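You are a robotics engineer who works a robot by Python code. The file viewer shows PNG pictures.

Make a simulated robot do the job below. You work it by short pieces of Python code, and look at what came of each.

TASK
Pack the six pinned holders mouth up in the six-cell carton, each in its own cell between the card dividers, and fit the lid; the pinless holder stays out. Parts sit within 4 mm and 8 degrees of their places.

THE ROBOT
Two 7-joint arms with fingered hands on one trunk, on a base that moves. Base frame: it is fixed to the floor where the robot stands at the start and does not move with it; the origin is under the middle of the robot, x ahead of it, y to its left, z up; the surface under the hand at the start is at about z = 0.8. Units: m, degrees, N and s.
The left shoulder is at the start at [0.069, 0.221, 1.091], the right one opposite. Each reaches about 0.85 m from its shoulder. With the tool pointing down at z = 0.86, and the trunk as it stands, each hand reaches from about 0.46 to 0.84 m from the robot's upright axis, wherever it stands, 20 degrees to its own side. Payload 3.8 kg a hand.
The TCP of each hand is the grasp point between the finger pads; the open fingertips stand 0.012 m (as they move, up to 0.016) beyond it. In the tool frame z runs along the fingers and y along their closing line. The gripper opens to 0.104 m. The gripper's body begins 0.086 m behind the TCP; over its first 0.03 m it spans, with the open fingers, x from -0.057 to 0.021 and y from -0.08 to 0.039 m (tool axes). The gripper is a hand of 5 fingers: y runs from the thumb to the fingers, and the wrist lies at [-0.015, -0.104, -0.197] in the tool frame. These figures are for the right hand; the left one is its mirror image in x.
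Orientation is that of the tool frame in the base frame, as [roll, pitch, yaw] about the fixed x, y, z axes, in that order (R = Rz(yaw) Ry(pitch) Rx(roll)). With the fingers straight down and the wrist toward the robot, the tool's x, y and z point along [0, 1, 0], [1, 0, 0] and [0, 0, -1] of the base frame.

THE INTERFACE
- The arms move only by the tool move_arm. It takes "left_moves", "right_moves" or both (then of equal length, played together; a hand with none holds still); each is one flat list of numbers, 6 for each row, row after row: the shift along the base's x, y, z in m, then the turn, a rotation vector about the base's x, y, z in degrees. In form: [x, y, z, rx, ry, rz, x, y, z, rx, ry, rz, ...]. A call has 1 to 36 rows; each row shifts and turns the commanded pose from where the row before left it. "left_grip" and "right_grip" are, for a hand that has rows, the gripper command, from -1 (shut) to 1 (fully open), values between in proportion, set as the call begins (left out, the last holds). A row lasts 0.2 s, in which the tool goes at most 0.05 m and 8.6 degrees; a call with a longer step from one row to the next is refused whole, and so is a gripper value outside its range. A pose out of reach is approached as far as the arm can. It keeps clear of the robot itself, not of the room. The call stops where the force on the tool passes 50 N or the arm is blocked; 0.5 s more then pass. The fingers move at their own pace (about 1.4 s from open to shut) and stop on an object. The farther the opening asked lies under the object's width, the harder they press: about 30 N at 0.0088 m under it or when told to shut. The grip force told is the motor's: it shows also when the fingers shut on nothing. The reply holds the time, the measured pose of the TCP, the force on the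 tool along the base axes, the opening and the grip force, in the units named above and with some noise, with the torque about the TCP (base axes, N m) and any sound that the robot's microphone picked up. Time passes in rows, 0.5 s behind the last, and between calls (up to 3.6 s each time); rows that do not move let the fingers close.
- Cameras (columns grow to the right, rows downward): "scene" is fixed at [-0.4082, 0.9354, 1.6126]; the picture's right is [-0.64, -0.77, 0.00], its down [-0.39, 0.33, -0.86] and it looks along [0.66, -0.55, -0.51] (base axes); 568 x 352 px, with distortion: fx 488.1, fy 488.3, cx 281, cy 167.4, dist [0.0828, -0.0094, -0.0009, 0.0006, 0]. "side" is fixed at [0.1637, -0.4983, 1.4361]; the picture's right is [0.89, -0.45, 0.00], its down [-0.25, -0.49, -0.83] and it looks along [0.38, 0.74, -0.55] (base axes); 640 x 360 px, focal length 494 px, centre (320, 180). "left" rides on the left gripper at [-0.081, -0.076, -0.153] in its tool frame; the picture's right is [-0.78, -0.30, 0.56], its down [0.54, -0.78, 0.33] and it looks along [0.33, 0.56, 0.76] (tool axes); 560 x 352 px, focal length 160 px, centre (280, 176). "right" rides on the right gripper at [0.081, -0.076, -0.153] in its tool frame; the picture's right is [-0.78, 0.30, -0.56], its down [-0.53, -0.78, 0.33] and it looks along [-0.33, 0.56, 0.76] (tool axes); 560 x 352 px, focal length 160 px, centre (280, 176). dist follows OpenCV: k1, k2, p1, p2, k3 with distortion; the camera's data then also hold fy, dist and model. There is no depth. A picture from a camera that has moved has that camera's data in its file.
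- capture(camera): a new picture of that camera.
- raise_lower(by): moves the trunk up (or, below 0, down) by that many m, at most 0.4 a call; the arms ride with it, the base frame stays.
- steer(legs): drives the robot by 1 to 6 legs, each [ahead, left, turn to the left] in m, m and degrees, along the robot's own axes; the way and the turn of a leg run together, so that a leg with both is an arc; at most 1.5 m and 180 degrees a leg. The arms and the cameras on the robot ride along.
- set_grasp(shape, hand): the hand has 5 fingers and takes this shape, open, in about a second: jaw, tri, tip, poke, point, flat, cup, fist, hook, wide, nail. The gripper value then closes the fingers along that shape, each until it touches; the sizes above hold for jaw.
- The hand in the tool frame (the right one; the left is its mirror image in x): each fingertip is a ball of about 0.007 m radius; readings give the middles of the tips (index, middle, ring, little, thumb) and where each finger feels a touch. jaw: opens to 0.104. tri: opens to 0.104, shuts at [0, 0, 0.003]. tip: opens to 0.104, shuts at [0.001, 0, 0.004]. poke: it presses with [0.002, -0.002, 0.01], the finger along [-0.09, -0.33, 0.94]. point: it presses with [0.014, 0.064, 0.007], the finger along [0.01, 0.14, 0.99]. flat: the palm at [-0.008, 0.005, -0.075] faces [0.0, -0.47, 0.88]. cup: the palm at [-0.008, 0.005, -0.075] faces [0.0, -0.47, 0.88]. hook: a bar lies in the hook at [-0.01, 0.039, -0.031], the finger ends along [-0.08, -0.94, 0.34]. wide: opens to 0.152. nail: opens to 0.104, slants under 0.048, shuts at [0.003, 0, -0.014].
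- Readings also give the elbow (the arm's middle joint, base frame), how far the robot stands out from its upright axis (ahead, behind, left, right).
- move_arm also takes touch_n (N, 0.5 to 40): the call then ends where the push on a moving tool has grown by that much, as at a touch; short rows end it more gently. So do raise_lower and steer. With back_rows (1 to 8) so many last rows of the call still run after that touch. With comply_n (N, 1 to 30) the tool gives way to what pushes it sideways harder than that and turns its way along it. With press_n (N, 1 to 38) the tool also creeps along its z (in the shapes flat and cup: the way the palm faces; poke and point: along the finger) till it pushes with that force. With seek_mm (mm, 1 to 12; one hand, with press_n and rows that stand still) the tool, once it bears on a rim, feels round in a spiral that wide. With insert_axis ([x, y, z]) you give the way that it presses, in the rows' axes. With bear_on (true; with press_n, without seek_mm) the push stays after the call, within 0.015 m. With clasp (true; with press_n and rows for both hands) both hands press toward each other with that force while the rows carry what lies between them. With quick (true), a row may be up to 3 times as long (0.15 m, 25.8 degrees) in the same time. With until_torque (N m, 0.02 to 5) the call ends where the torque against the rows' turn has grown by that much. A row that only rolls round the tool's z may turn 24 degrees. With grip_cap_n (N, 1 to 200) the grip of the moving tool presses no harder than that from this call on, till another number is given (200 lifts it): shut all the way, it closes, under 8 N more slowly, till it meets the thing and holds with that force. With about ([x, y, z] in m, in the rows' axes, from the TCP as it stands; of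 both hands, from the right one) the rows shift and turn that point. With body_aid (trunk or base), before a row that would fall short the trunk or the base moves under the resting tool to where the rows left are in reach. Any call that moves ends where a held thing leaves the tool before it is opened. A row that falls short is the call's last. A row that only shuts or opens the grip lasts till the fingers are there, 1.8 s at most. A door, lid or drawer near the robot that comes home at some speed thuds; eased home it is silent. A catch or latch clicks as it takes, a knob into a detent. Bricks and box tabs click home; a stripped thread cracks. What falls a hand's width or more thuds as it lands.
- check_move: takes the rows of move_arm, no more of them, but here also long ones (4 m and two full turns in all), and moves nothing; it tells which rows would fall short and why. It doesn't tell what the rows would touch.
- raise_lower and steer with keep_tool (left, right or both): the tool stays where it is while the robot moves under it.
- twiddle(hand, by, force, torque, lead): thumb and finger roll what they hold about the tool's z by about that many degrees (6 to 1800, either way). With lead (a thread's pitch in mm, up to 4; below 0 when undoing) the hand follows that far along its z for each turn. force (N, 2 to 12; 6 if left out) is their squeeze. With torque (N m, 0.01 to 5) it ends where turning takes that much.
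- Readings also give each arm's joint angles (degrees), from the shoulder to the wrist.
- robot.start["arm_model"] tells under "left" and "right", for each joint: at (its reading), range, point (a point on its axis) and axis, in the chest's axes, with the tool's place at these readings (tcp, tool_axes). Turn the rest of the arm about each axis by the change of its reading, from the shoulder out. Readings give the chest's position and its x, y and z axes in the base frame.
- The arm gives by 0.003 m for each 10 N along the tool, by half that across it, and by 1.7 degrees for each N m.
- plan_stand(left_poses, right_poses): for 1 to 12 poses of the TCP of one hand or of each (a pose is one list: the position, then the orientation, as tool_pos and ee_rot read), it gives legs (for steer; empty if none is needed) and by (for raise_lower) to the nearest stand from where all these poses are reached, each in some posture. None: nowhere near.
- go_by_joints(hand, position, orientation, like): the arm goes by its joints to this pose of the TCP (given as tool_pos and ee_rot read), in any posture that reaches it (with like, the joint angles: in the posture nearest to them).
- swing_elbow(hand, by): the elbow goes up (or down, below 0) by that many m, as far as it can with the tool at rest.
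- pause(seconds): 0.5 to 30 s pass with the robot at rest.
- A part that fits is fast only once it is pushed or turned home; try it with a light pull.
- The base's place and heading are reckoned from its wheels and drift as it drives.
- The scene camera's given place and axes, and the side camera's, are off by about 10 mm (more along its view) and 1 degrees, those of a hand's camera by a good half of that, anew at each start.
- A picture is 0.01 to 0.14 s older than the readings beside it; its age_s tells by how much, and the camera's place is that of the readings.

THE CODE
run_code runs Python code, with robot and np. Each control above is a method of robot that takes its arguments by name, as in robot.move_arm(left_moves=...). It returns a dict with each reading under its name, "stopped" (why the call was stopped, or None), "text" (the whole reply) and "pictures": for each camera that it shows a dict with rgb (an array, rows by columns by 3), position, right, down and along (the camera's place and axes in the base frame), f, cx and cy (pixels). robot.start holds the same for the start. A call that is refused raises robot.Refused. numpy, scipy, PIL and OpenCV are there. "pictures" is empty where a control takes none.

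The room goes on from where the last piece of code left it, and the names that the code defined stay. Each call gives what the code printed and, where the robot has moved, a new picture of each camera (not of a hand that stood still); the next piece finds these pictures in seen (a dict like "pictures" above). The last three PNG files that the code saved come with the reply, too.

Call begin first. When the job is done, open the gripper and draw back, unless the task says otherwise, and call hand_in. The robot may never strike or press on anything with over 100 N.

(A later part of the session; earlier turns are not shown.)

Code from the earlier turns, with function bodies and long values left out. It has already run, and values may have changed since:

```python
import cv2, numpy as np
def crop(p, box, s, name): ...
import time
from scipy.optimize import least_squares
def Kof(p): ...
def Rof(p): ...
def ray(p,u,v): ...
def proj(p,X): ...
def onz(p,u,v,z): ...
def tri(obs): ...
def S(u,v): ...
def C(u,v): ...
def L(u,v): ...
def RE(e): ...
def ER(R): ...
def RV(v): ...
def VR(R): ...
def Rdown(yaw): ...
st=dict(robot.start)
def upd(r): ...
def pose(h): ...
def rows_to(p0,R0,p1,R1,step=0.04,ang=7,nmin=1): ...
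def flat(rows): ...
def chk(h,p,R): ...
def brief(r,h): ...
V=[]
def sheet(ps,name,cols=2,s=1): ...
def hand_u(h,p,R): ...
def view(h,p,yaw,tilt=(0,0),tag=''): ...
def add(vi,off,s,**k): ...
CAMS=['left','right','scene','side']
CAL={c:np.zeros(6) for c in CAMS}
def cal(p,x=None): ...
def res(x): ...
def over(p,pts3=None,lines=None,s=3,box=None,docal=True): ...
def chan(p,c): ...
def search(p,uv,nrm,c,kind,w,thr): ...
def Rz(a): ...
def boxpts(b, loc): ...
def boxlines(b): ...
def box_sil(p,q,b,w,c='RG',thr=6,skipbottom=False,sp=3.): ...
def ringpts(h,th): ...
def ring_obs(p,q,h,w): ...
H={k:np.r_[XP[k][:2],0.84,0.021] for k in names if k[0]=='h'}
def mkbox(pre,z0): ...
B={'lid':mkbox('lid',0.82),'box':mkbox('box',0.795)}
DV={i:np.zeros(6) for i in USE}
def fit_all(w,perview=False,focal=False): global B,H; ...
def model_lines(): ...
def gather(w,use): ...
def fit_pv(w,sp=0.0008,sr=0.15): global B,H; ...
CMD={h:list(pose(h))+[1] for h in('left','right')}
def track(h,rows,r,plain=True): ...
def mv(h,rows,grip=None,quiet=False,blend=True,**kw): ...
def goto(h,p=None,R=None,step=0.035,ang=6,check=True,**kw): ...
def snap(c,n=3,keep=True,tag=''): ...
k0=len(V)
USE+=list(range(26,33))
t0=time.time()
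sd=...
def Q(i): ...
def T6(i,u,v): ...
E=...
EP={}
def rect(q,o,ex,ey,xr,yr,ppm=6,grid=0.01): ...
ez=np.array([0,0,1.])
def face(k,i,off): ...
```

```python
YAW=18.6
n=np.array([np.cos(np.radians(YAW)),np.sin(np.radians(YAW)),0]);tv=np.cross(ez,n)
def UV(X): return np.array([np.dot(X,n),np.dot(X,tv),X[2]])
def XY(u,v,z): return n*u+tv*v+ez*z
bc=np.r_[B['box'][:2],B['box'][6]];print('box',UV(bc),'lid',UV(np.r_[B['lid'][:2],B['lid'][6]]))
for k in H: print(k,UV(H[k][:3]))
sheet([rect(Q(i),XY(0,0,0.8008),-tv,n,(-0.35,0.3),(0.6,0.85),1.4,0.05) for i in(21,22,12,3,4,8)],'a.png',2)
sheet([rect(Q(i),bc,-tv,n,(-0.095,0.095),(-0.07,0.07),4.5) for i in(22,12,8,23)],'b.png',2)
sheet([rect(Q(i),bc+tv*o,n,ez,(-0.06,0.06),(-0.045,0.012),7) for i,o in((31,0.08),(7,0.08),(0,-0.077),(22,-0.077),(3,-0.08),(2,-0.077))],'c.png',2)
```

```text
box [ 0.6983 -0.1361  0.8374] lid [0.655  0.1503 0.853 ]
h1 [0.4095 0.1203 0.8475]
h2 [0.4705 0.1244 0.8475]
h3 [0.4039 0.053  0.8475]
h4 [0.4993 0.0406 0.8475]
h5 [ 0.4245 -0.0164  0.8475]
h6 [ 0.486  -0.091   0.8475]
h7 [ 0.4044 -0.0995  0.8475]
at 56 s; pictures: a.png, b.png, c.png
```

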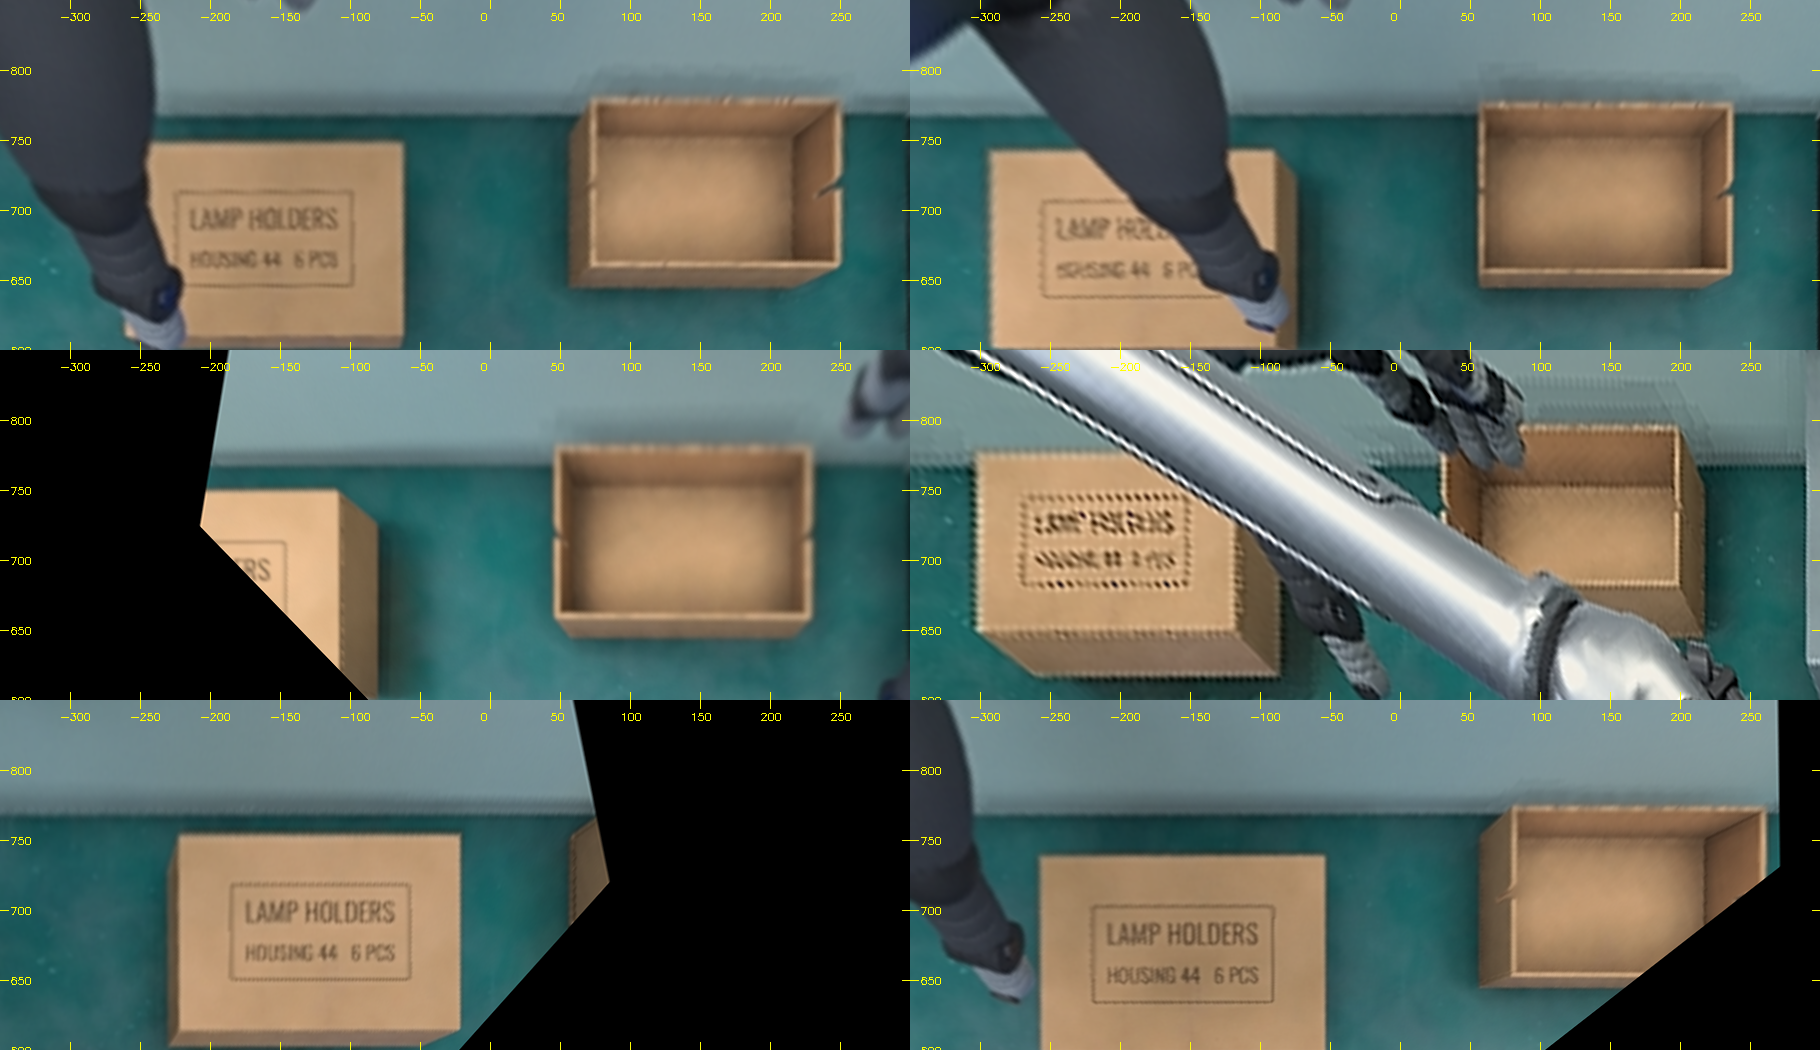

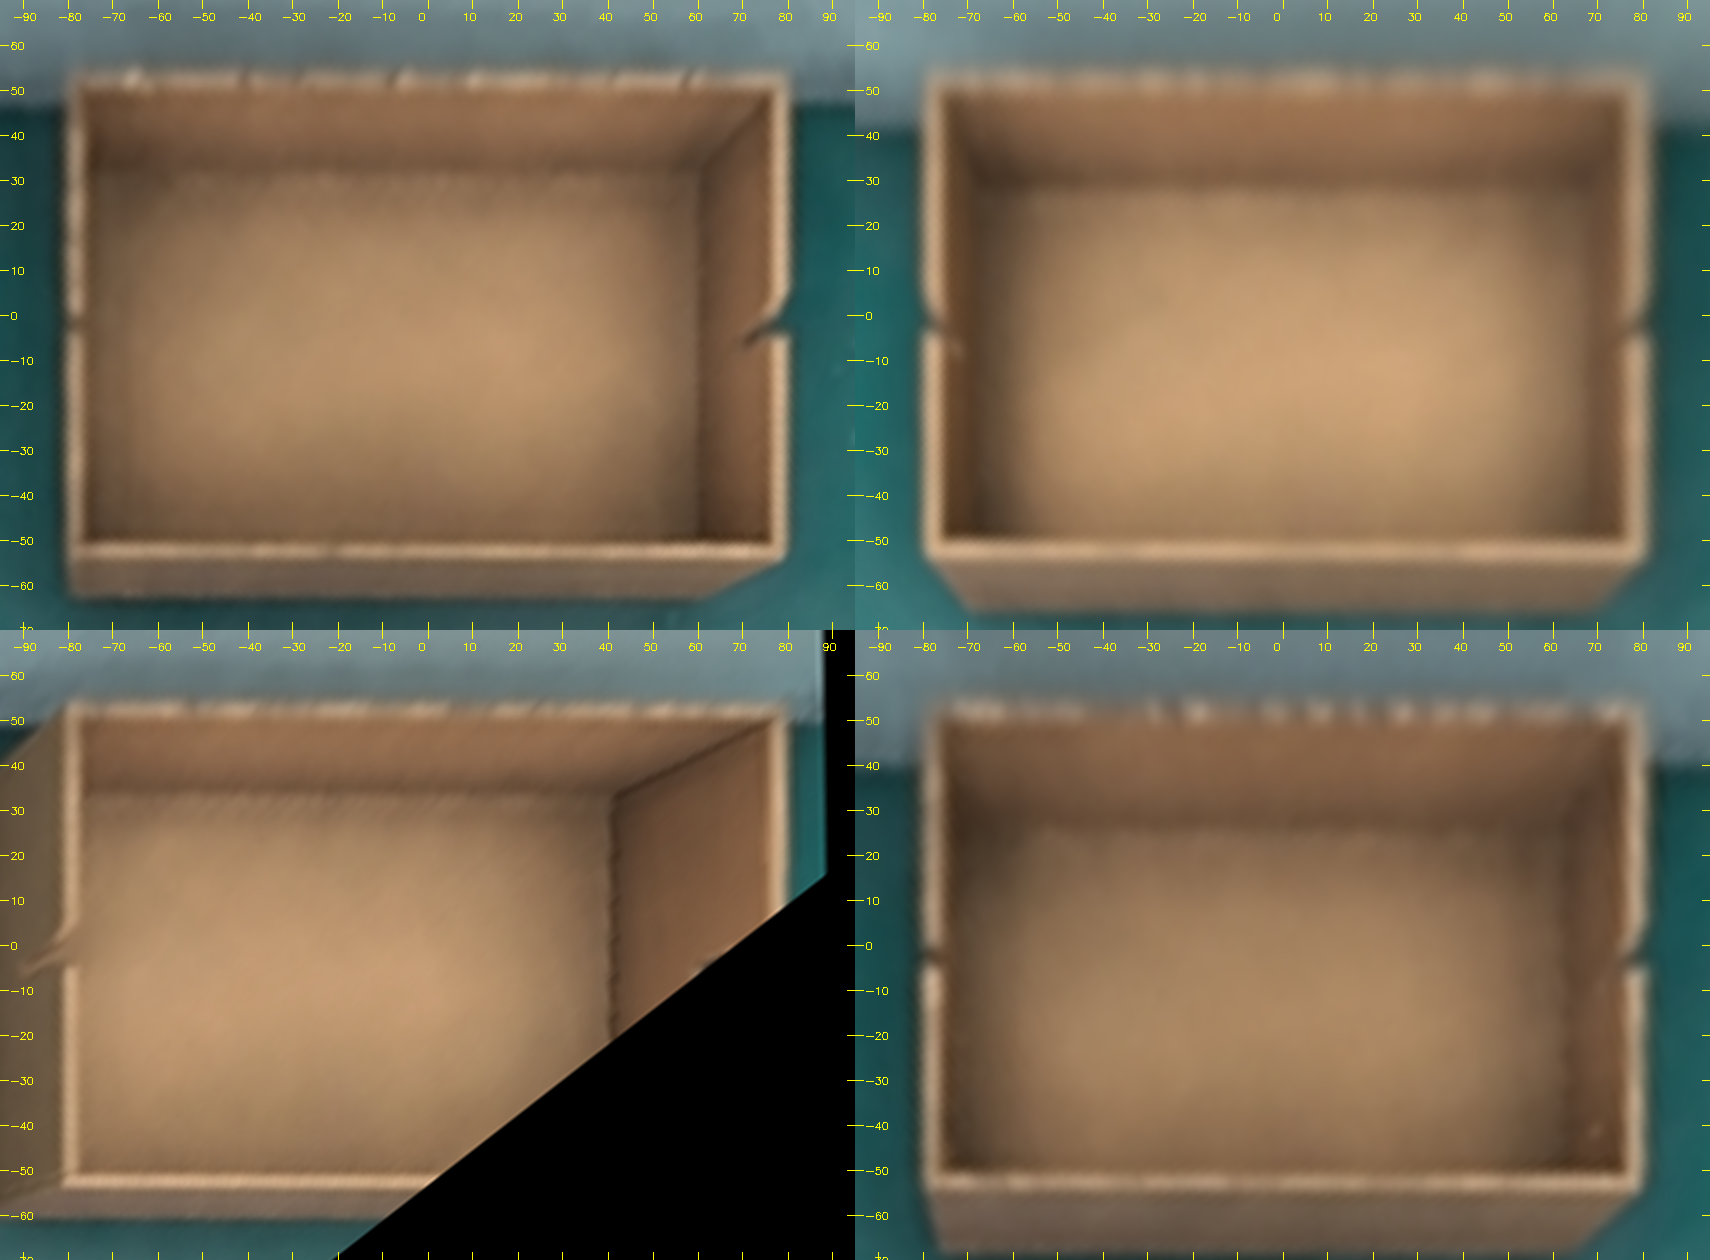

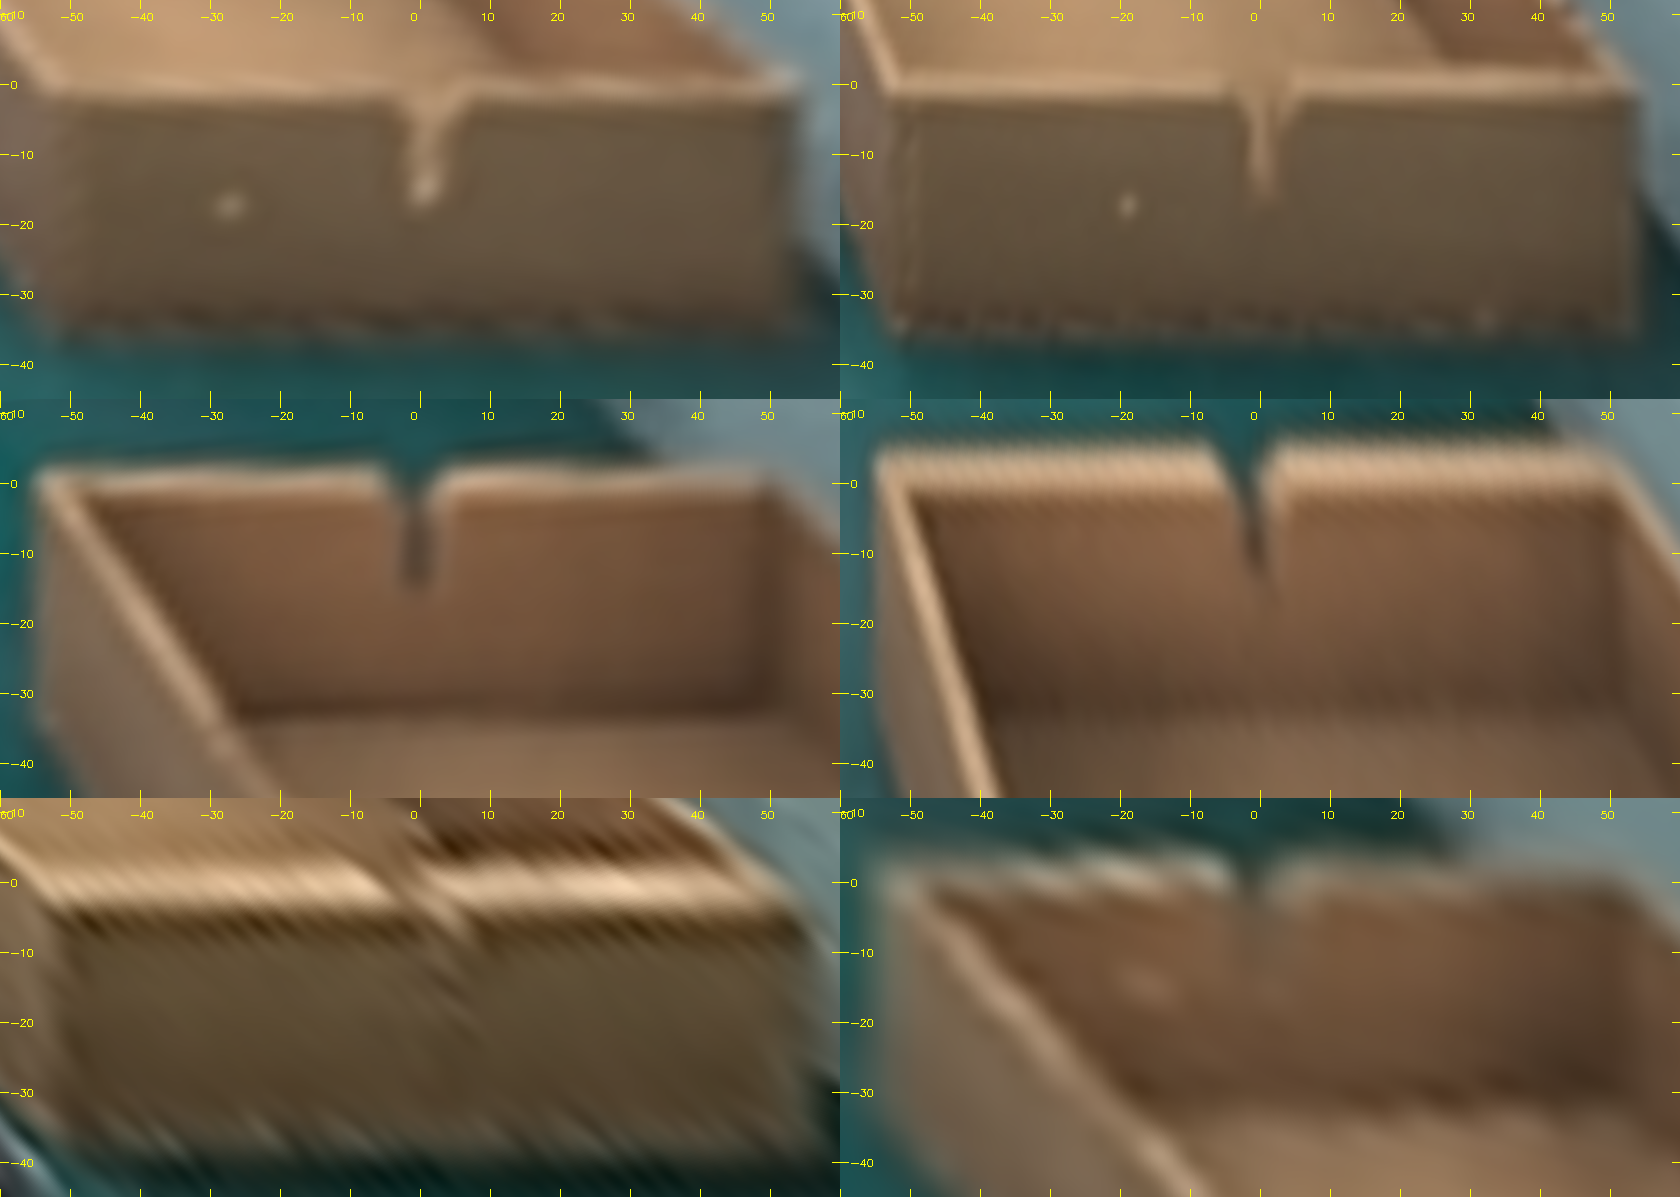

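```python
WALL=0.758
goto('left',(0.42,0.50,1.0),Rdown(YAW))
Z=[[0]*6]
ims=[]
for shp in('jaw','tri','tip'):
    upd(robot.set_grasp(shape=shp,hand='left'))
    for g in(0.2,-0.5,-1):
        r=mv('left',Z,grip=g,quiet=True,grip_cap_n=10)
        upd(robot.pause(seconds=0.5))
        print(shp,g,st['left_grip_width'],st['left_gripper_force'],st['left_fingertips'])
        if g!=-0.5:
            p=snap('left',1,keep=False);tp,tR=pose('left')
            ims.append(over(p,np.array(st['left_fingertips'])@tR.T+tp,s=3,box=(170,120,350,290)))
    print(r['text'][:1000] if shp=='tip' else '')
sheet(ims,'a.png',3)
```

```text
left t=57.1 pos=[0.4193, 0.4999, 1.0004] rot=[-179.4, -0.2, 108.5] F=[0.2, 0.7, 1.1] T=[-0.05, 0.0, 0.01] w=0.1036 gf=0.0 | left joints allow a turn about the tool's z of: [180.0, -170.0]
jaw 0.2 0.062 0.0 [[-0.0054, 0.0373, 0.0037], [0.0113, 0.0377, 0.0037], [0.0269, 0.039, 0.0], [0.0424, 0.0404, -0.0121], [0.0, -0.0388, 0.003]]
jaw -0.5 0.026 0.0 [[-0.0062, 0.0197, 0.0034], [0.0111, 0.0209, 0.0047], [0.0272, 0.0216, -0.0001], [0.0426, 0.0227, -0.0113], [0.0005, -0.0209, 0.0035]]
jaw -1 0.0 10.1 [[-0.0052, 0.0056, 0.0043], [0.0115, 0.0017, 0.003], [0.0276, 0.0043, 0.0001], [0.043, 0.0051, -0.0122], [0.0011, -0.0039, 0.0017]]

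tri 0.2 0.0627 0.0 [[-0.0085, 0.0381, 0.0046], [0.0088, 0.0375, 0.0034], [0.025, -0.0068, -0.055], [0.0369, -0.0079, -0.0606], [0.0, -0.0387, 0.0025]]
tri -0.5 0.0251 0.0 [[-0.008, 0.02, 0.0041], [0.0089, 0.0208, 0.0043], [0.025, -0.0072, -0.0549], [0.0363, -0.0084, -0.0609], [0.0, -0.021, 0.0026]]
tri -1 0.0 10.1 [[-0.0087, 0.0035, 0.0038], [0.0085, 0.0026, 0.0035], [0.0246, -0.0071, -0.0628], [0.0364, -0.007, -0.0678], [0.0006, -0.0037, 0.0028]]

tip 0.2 0.062 0.1 [[0.0, 0.0377, 0.0036], [0.0088, -0.0041, -0.0478], [0.0254, -0.007, -0.0547], [0.0359, -0.0077, -0.0614], [0.0005, -0.0394, 0.0035]]
tip -0.5 0.0266 0.1 [[-0.0001, 0.0202, 0.0038], [0.0083, -0.0033, -0.0477], [0.025, -0.007, -0.0566], [0.0371, -0.0078, -0.0618], [-0.0003, -0.0215, 0.0041]]
tip -1 0.0002 9.8 [[-0.0019, 0.0032, 0.0042], [0.0076, -0.0043, -0.052], [0.0255, -0.0077, -0.0604], [0.0357, -0.0087, -0.0666], [0.0004, -0.006, 0.0041]]
clock: 77.5
left_tool_pos: [0.4195, 0.5, 1.0002]
left_ee_rot: [-179.6, -0.1, 108.5]
left_contact_force: [-0.5, -0.5, 0.4]
left_mean force: [-0.11, 0.11, 0.18]
left_torque: [-0.01, 0.01, 0.0]
left_grip_width: 0.0002
left_gripper_force: 8.6
left_shape: tip
left_fingertips: [[-0.0022, 0.0057, 0.0038], [0.0083, -0.0033, -0.0477], [0.025, -0.007, -0.0566], [0.0371, -0.0078, -0.0618], [-0.0009, -0.0078, 0.003]]
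left_joint angles: [6.5, 61.8, 44.8, 117.3, 60.2, -101.0, 19.1]
left_elbow: [0.0789, 0.4885, 0.9696]
right_tool_pos: [0.4681, -0.1602, 1.0496]
right_ee_rot: [-180.0, 0.2, 100.0]
right_contact_force: [-0.1, -0.2, 0.4]
right_mean force: [0.06, 0.03, 0.23]
right_torque: [0.01, -0.03, 0.01]
right_grip_width: 0.1036
right_gripper_force: 0.1
right_shape: jaw
right_fingertips: [[0.0061, 0.0583, 0.0033], [-0.0104, 0.0586, 0.0035], [-0.028, 0.0585, 0.0002], [-0.0427, 0.0572, -0.0189], [0.0002, -0.0593, 0.0014]]
right_joint angles: [107.0, 61.0, -65.9, 125.3, -101.4, 90.2, -127.6]
right_elbow:
at 78 s; pictures: scene, left, side, a.png
```

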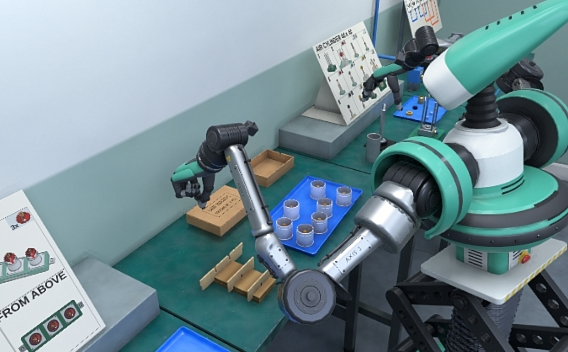

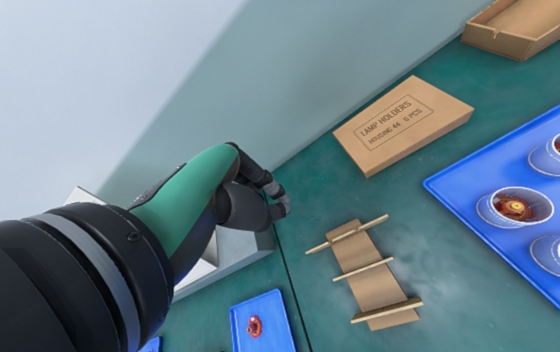

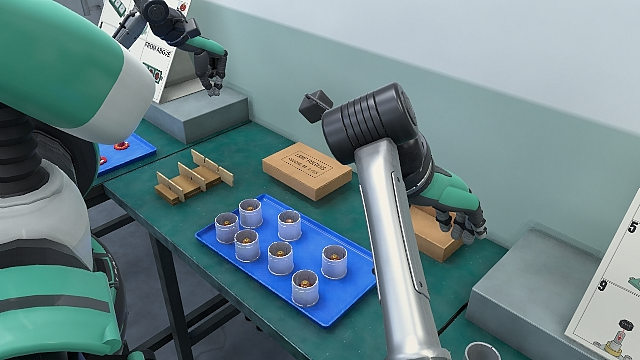

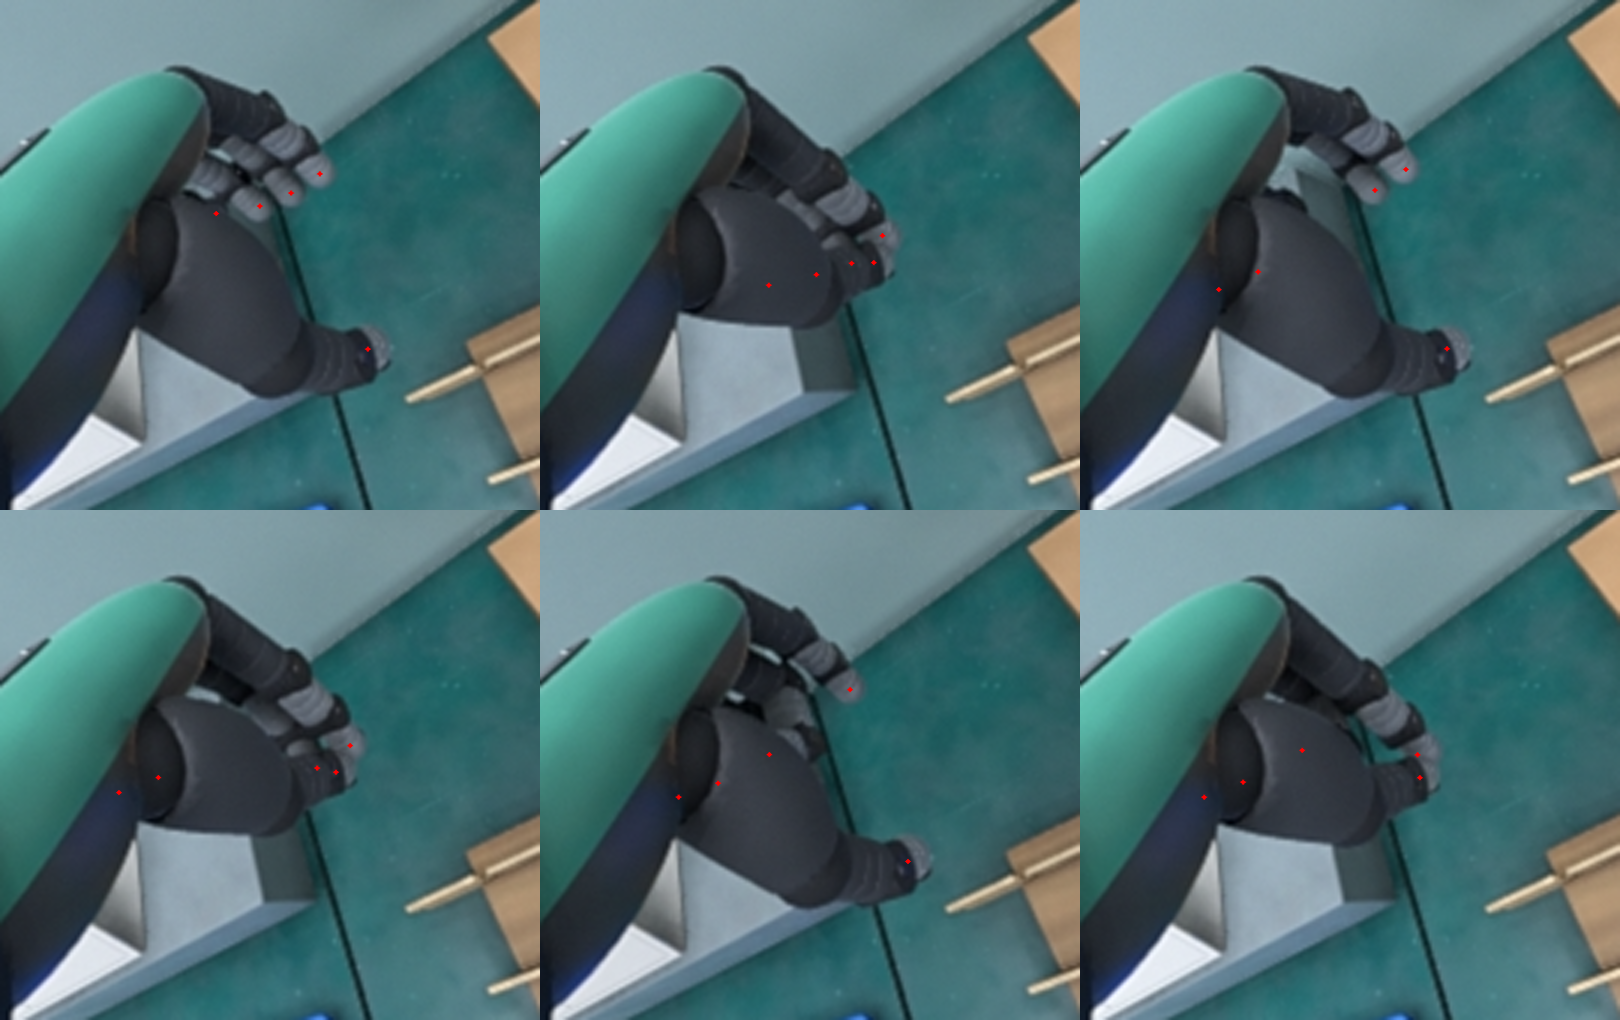

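```python
def G(w): return w/0.052-1
upd(robot.set_grasp(shape='tri',hand='left'))
mv('left',Z,grip=G(0.026),quiet=True)
RD=Rdown(YAW)
goto('left',XY(0.60,0.05,0.98),RD)
goto('left',XY(0.646,-0.136,0.93),RD)
upd(robot.pause(seconds=0.5));p1=snap('left')
goto('left',XY(0.646,-0.136,0.865),RD,step=0.02)
upd(robot.pause(seconds=0.5));p2=snap('left');p3=snap('side')
print(st['left_elbow'],st['left_joint angles'],st['chest position'])
sheet([over(p,lines=model_lines(),s=4,box=(200,90,420,290)) for p in(p1,p2)]+[over(p3,lines=model_lines(),s=4,box=(300,90,520,290))],'a.png',2)
```

```text
left t=83.8 pos=[0.5517, 0.2379, 0.9807] rot=[180.0, 0.1, 108.6] F=[-0.2, -0.3, 0.3] T=[0.02, 0.06, 0.01] w=0.0252 gf=0.1 | left joints allow a turn about the tool's z of: [160.0, -70.0]
NOT MOVED left hand would fall short: row 5, 6 (row 5: joint 1, 2 at its end (1 is at the shoulder); short by 0.015 m and 0.0 degrees; another posture of the arm reaches the last pose; with body_aid the robot looks for a place from which the rows are in reach)
NOT MOVED left hand would fall short: row 10, 11, 12 (row 10: joint 1, 2 at its end (1 is at the shoulder); short by 0.02 m and 0.0 degrees; another posture of the arm reaches the last pose; with body_aid the robot looks for a place from which the rows are in reach)
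[0.1984, 0.4167, 1.2645] [-18.3, 134.5, 34.1, 113.9, 85.1, -58.7, 78.3] [0.0314, -0.0002, 1.0975]
at 85 s; pictures: scene, left, side, a.png
```

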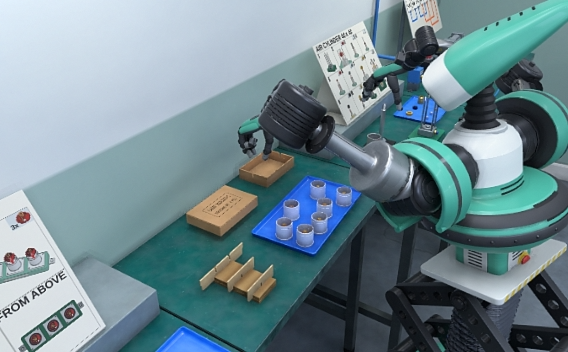

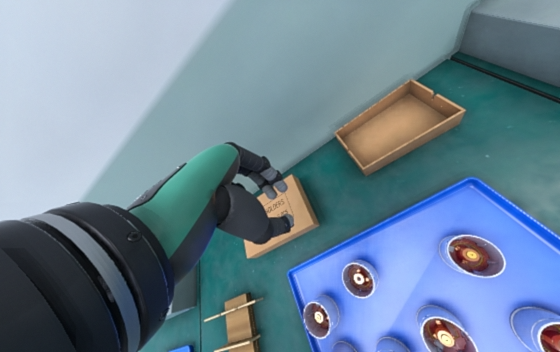

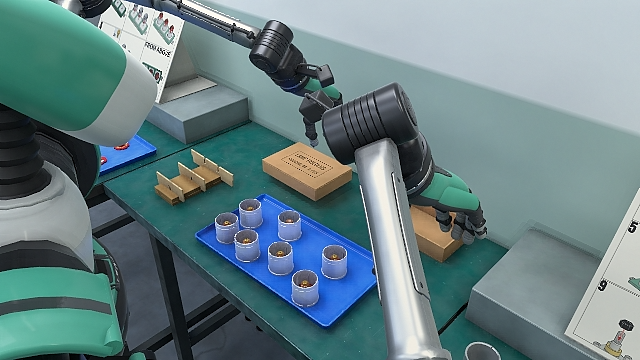

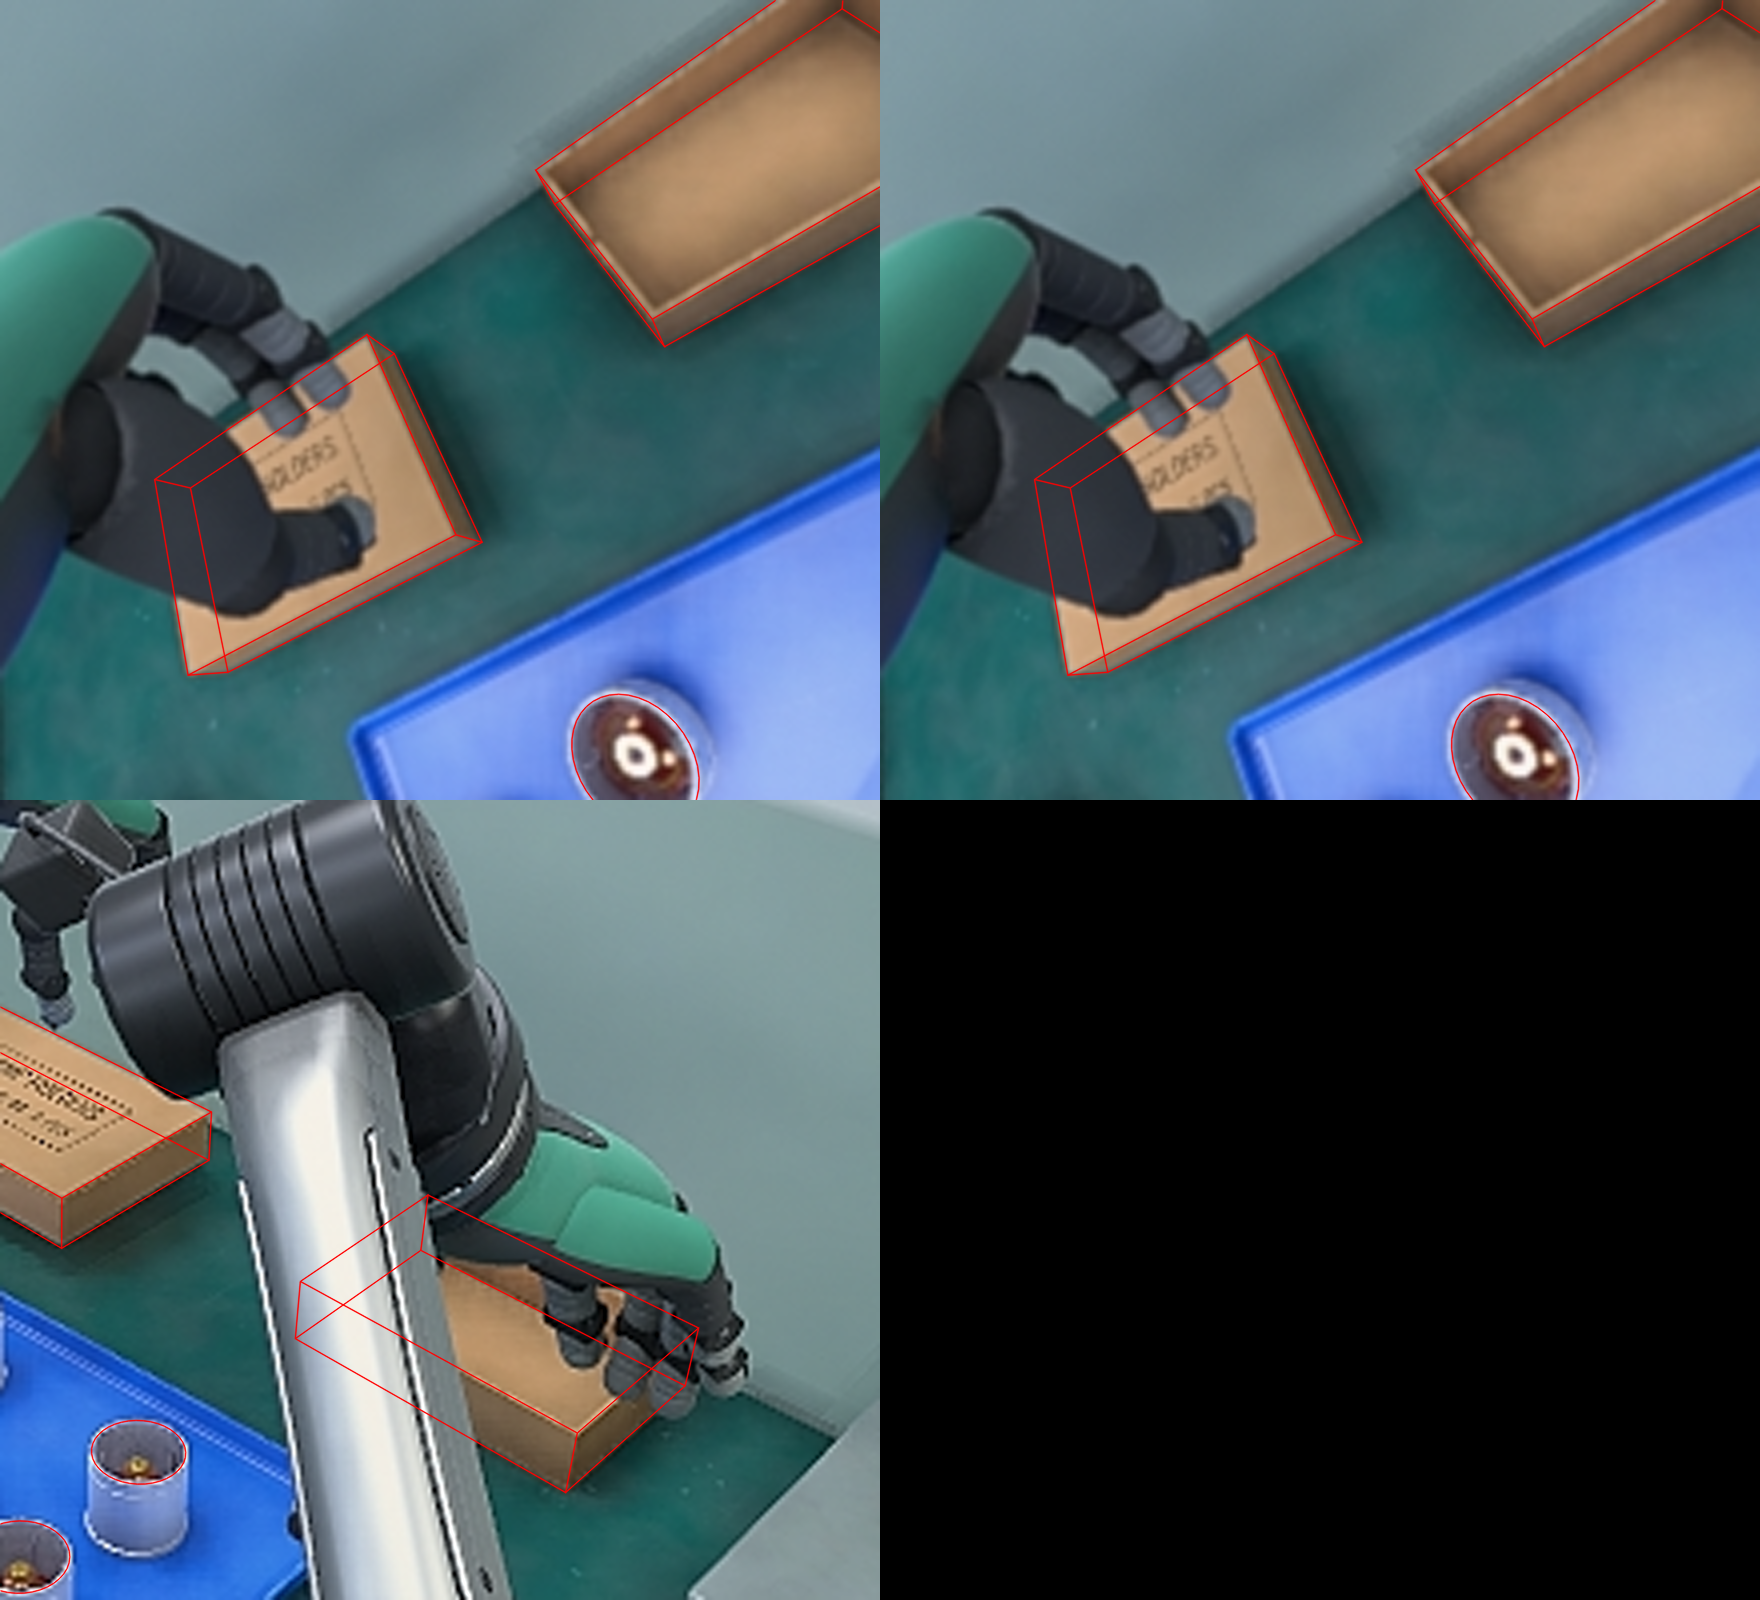

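```python
r=upd(robot.swing_elbow(hand='left',by=-0.15));print(brief(r,'left'),st['left_elbow'],st['left_joint angles'])
print(chk('left',XY(0.646,-0.136,0.86),RD))
for p,y in [((0.35,-0.35,1.05),0),((0.30,-0.42,1.02),-20),((0.40,-0.38,1.05),0),((0.25,-0.48,0.98),-30)]:
    print(p,chk('right',p,Rdown(y)).split('\n')[0])
```

```text
left t=86.6 pos=[0.5521, 0.2376, 0.9809] rot=[180.0, 0.1, 108.6] F=[-0.2, 0.9, -0.1] T=[0.03, 0.01, 0.01] w=0.0252 gf=0.0 [0.235, 0.4628, 1.1299] [-64.5, 118.9, 89.8, 113.9, 65.6, -85.8, 71.0]
left hand would fall short: row 1 (row 1: joint 1, 2 at its end (1 is at the shoulder); short by 0.058 m and 0.0 degrees; another posture of the arm reaches the last pose; with body_aid the robot looks for a place from which the rows are in reach)
left fingertips at the last pose, as now bent (base frame): [[0.677, 0.077, 0.856], [0.672, 0.093, 0.856], [0.641, 0.1, 0.915], [0.637, 0.11, 0.922], [0.636, 0.072, 0.857]]
(0.35, -0.35, 1.05) every row is in reach
(0.3, -0.42, 1.02) every row is in reach
(0.4, -0.38, 1.05) every row is in reach
(0.25, -0.48, 0.98) right hand would fall short: row 1 (row 1: joint 4 at its end (1 is at the shoulder); short by 0.222 m and 23.0 degrees; another posture of the arm reaches the last pose; with body_aid the robot looks for a place from which the rows are in reach)
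at 87 s; pictures: scene, side
```

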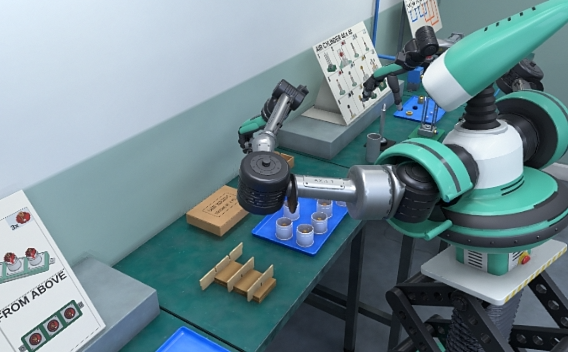

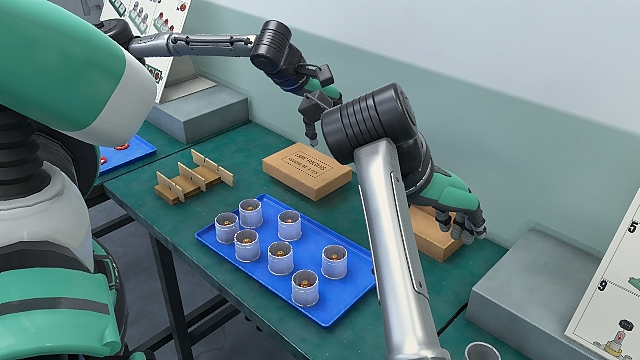

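```python
AM=robot.start['arm_model']
def fk(h,q,chest=None):
    m=AM[h];R=np.eye(3);t=np.zeros(3);ptsj=[]
    for i in range(7):
        a=np.array(m['axis'][i]);a=a/np.linalg.norm(a);pt=np.array(m['point'][i])
        ptsj.append(R@pt+t)
        Ri=RV(a*(q[i]-m['at'][i]));t=t+R@(pt-Ri@pt);R=R@Ri
    cp=np.array(st['chest position']);cR=np.array(st['chest axes']).T
    return cR@(R@m['tcp']+t)+cp, cR@R@np.array(m['tool_axes']).T, np.array(ptsj)@cR.T+cp
p,R,J=fk('left',st['left_joint angles']);print(p,ER(R),J[3],st['left_tool_pos'])
def ik(h,p,R,q0,w=0.0003):
    lo,hi=np.array(AM[h]['range']).T
    def f(q):
        a,b,_=fk(h,q);return np.r_[(a-p)*100,VR(b@R.T)*0.3,(q-q0)*w*10]
    s=least_squares(f,np.clip(q0,lo+1,hi-1),bounds=(lo,hi));return s.x,np.linalg.norm(s.fun[:6])
q0=np.array(st['left_joint angles'])
for tgt,like in [((0.45,0.42,1.03),[20,70,20,115,60,-95,25]),((0.5,0.33,1.03),[60,55,-20,115,50,-100,35])]:
    q1,e=ik('left',np.array(tgt),RD,np.array(like,float));print(q1,e)
    for t in np.linspace(0,1,7):
        p,R,J=fk('left',q0+(q1-q0)*t);print('  ',UV(p),UV(J[3]))
goto('right',(0.35,-0.36,1.05),Rdown(0));print(st['right_joint angles'],st['right_elbow'])
```

```text
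[0.5529 0.238  0.9813] [179.9356   0.012  108.6505] [0.2328 0.4621 1.1278] [0.5521, 0.2376, 0.9809]
[  24.6073   71.6534   23.1212  121.202    64.6219 -102.0159   36.1763] 0.0005576216310799416
   [0.6    0.0492 0.9813] [0.368  0.3637 1.1278]
   [0.6128 0.132  1.0185] [0.3333 0.3973 1.1465]
   [0.6079 0.205  1.0435] [0.2974 0.4263 1.1445]
   [0.5929 0.2585 1.0519] [0.268  0.4471 1.124 ]
   [0.5767 0.2856 1.0463] [0.2514 0.4571 1.0904]
   [0.5656 0.2836 1.0354] [0.2514 0.4545 1.0514]
   [0.5605 0.2545 1.03  ] [0.2685 0.4389 1.016 ]
[  60.6718   58.5355  -14.6752  119.3919   53.1638 -110.7764   45.5518] 0.0005121080743258449
   [0.6    0.0492 0.9813] [0.368  0.3637 1.1278]
   [0.6198 0.1664 1.0241] [0.3218 0.4066 1.1499]
   [0.609  0.2605 1.0417] [0.2782 0.4399 1.1356]
   [0.5898 0.3076 1.0296] [0.2545 0.4557 1.0945]
   [0.5805 0.2977 1.0076] [0.2606 0.4495 1.0453]
   [0.5818 0.2389 1.0029] [0.2952 0.421  1.0096]
   [0.5791 0.1533 1.03  ] [0.3462 0.3751 1.0055]
right t=88.7 pos=[0.3528, -0.3598, 1.0499] rot=[179.9, -0.2, 90.1] F=[-0.2, 0.1, 0.0] T=[-0.02, 0.01, 0.0] w=0.1036 gf=0.1 | right joints allow a turn about the tool's z of: [50.0, -10.0]
[111.1, 111.2, -63.2, 137.1, -82.6, 83.3, -152.1] [-0.0127, -0.5014, 1.0964]
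at 89 s; pictures: scene, right, side
```

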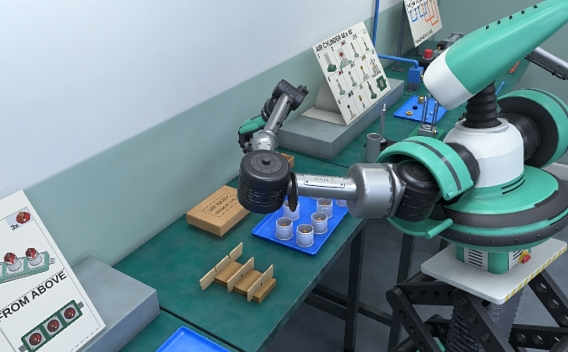

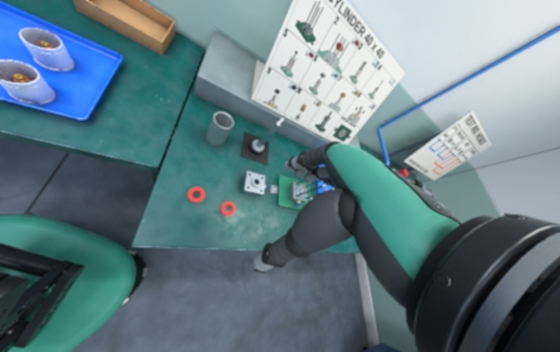

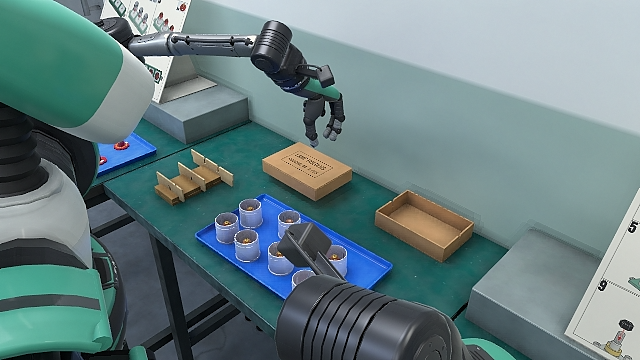

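```python
def gbj(h,p,R,like):
    r=upd(robot.go_by_joints(hand=h,position=[float(x) for x in p],orientation=[float(x) for x in ER(R)],like=[float(x) for x in like]))
    print(brief(r,h),st[h+'_joint angles']);CMD[h]=[np.array(p,float),R,3] if np.linalg.norm(pose(h)[0]-p)<0.004 else list(pose(h))+[1]
    return r
snap('side',5)
gbj('left',np.array([0.52,0.32,1.0]),RD,[60,55,-20,115,50,-100,42])
r=goto('left',XY(0.646,-0.136,0.93),RD)
if r:
    upd(robot.pause(seconds=0.5));p1=snap('left')
    goto('left',XY(0.646,-0.136,0.865),RD,step=0.02)
    upd(robot.pause(seconds=0.5));p2=snap('left');p3=snap('side')
    print(st['left_elbow'],st['left_joint angles'],st['chest position'])
    sheet([over(p,lines=model_lines(),s=4,box=(200,90,420,290)) for p in(p1,p2)]+[over(p3,lines=model_lines(),s=4,box=(300,90,520,290))],'a.png',2)
```

```text
left t=93.2 pos=[0.5199, 0.3199, 0.9998] rot=[179.9, 0.0, 108.5] F=[-1.0, -0.2, -0.6] T=[0.02, -0.01, 0.03] w=0.0254 gf=0.2 [62.2, 62.3, -25.0, 118.1, 53.5, -102.0, 49.8]
left t=95.9 pos=[0.6551, 0.0764, 0.931] rot=[179.8, 0.0, 108.5] F=[0.3, 0.5, -0.3] T=[0.01, 0.03, -0.01] w=0.0254 gf=0.0 | left joints allow a turn about the tool's z of: [110.0, -70.0]
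left t=97.6 pos=[0.6559, 0.076, 0.8649] rot=[179.9, 0.0, 108.5] F=[0.2, -0.1, 0.0] T=[-0.02, 0.03, -0.01] w=0.0254 gf=0.1 | left joints allow a turn about the tool's z of: [110.0, -70.0]
[0.3284, 0.2847, 0.9747] [74.5, 17.5, -56.0, 81.0, 24.5, -92.3, 62.7] [0.0301, -0.0001, 1.0994]
at 98 s; pictures: scene, left, side, a.png
```

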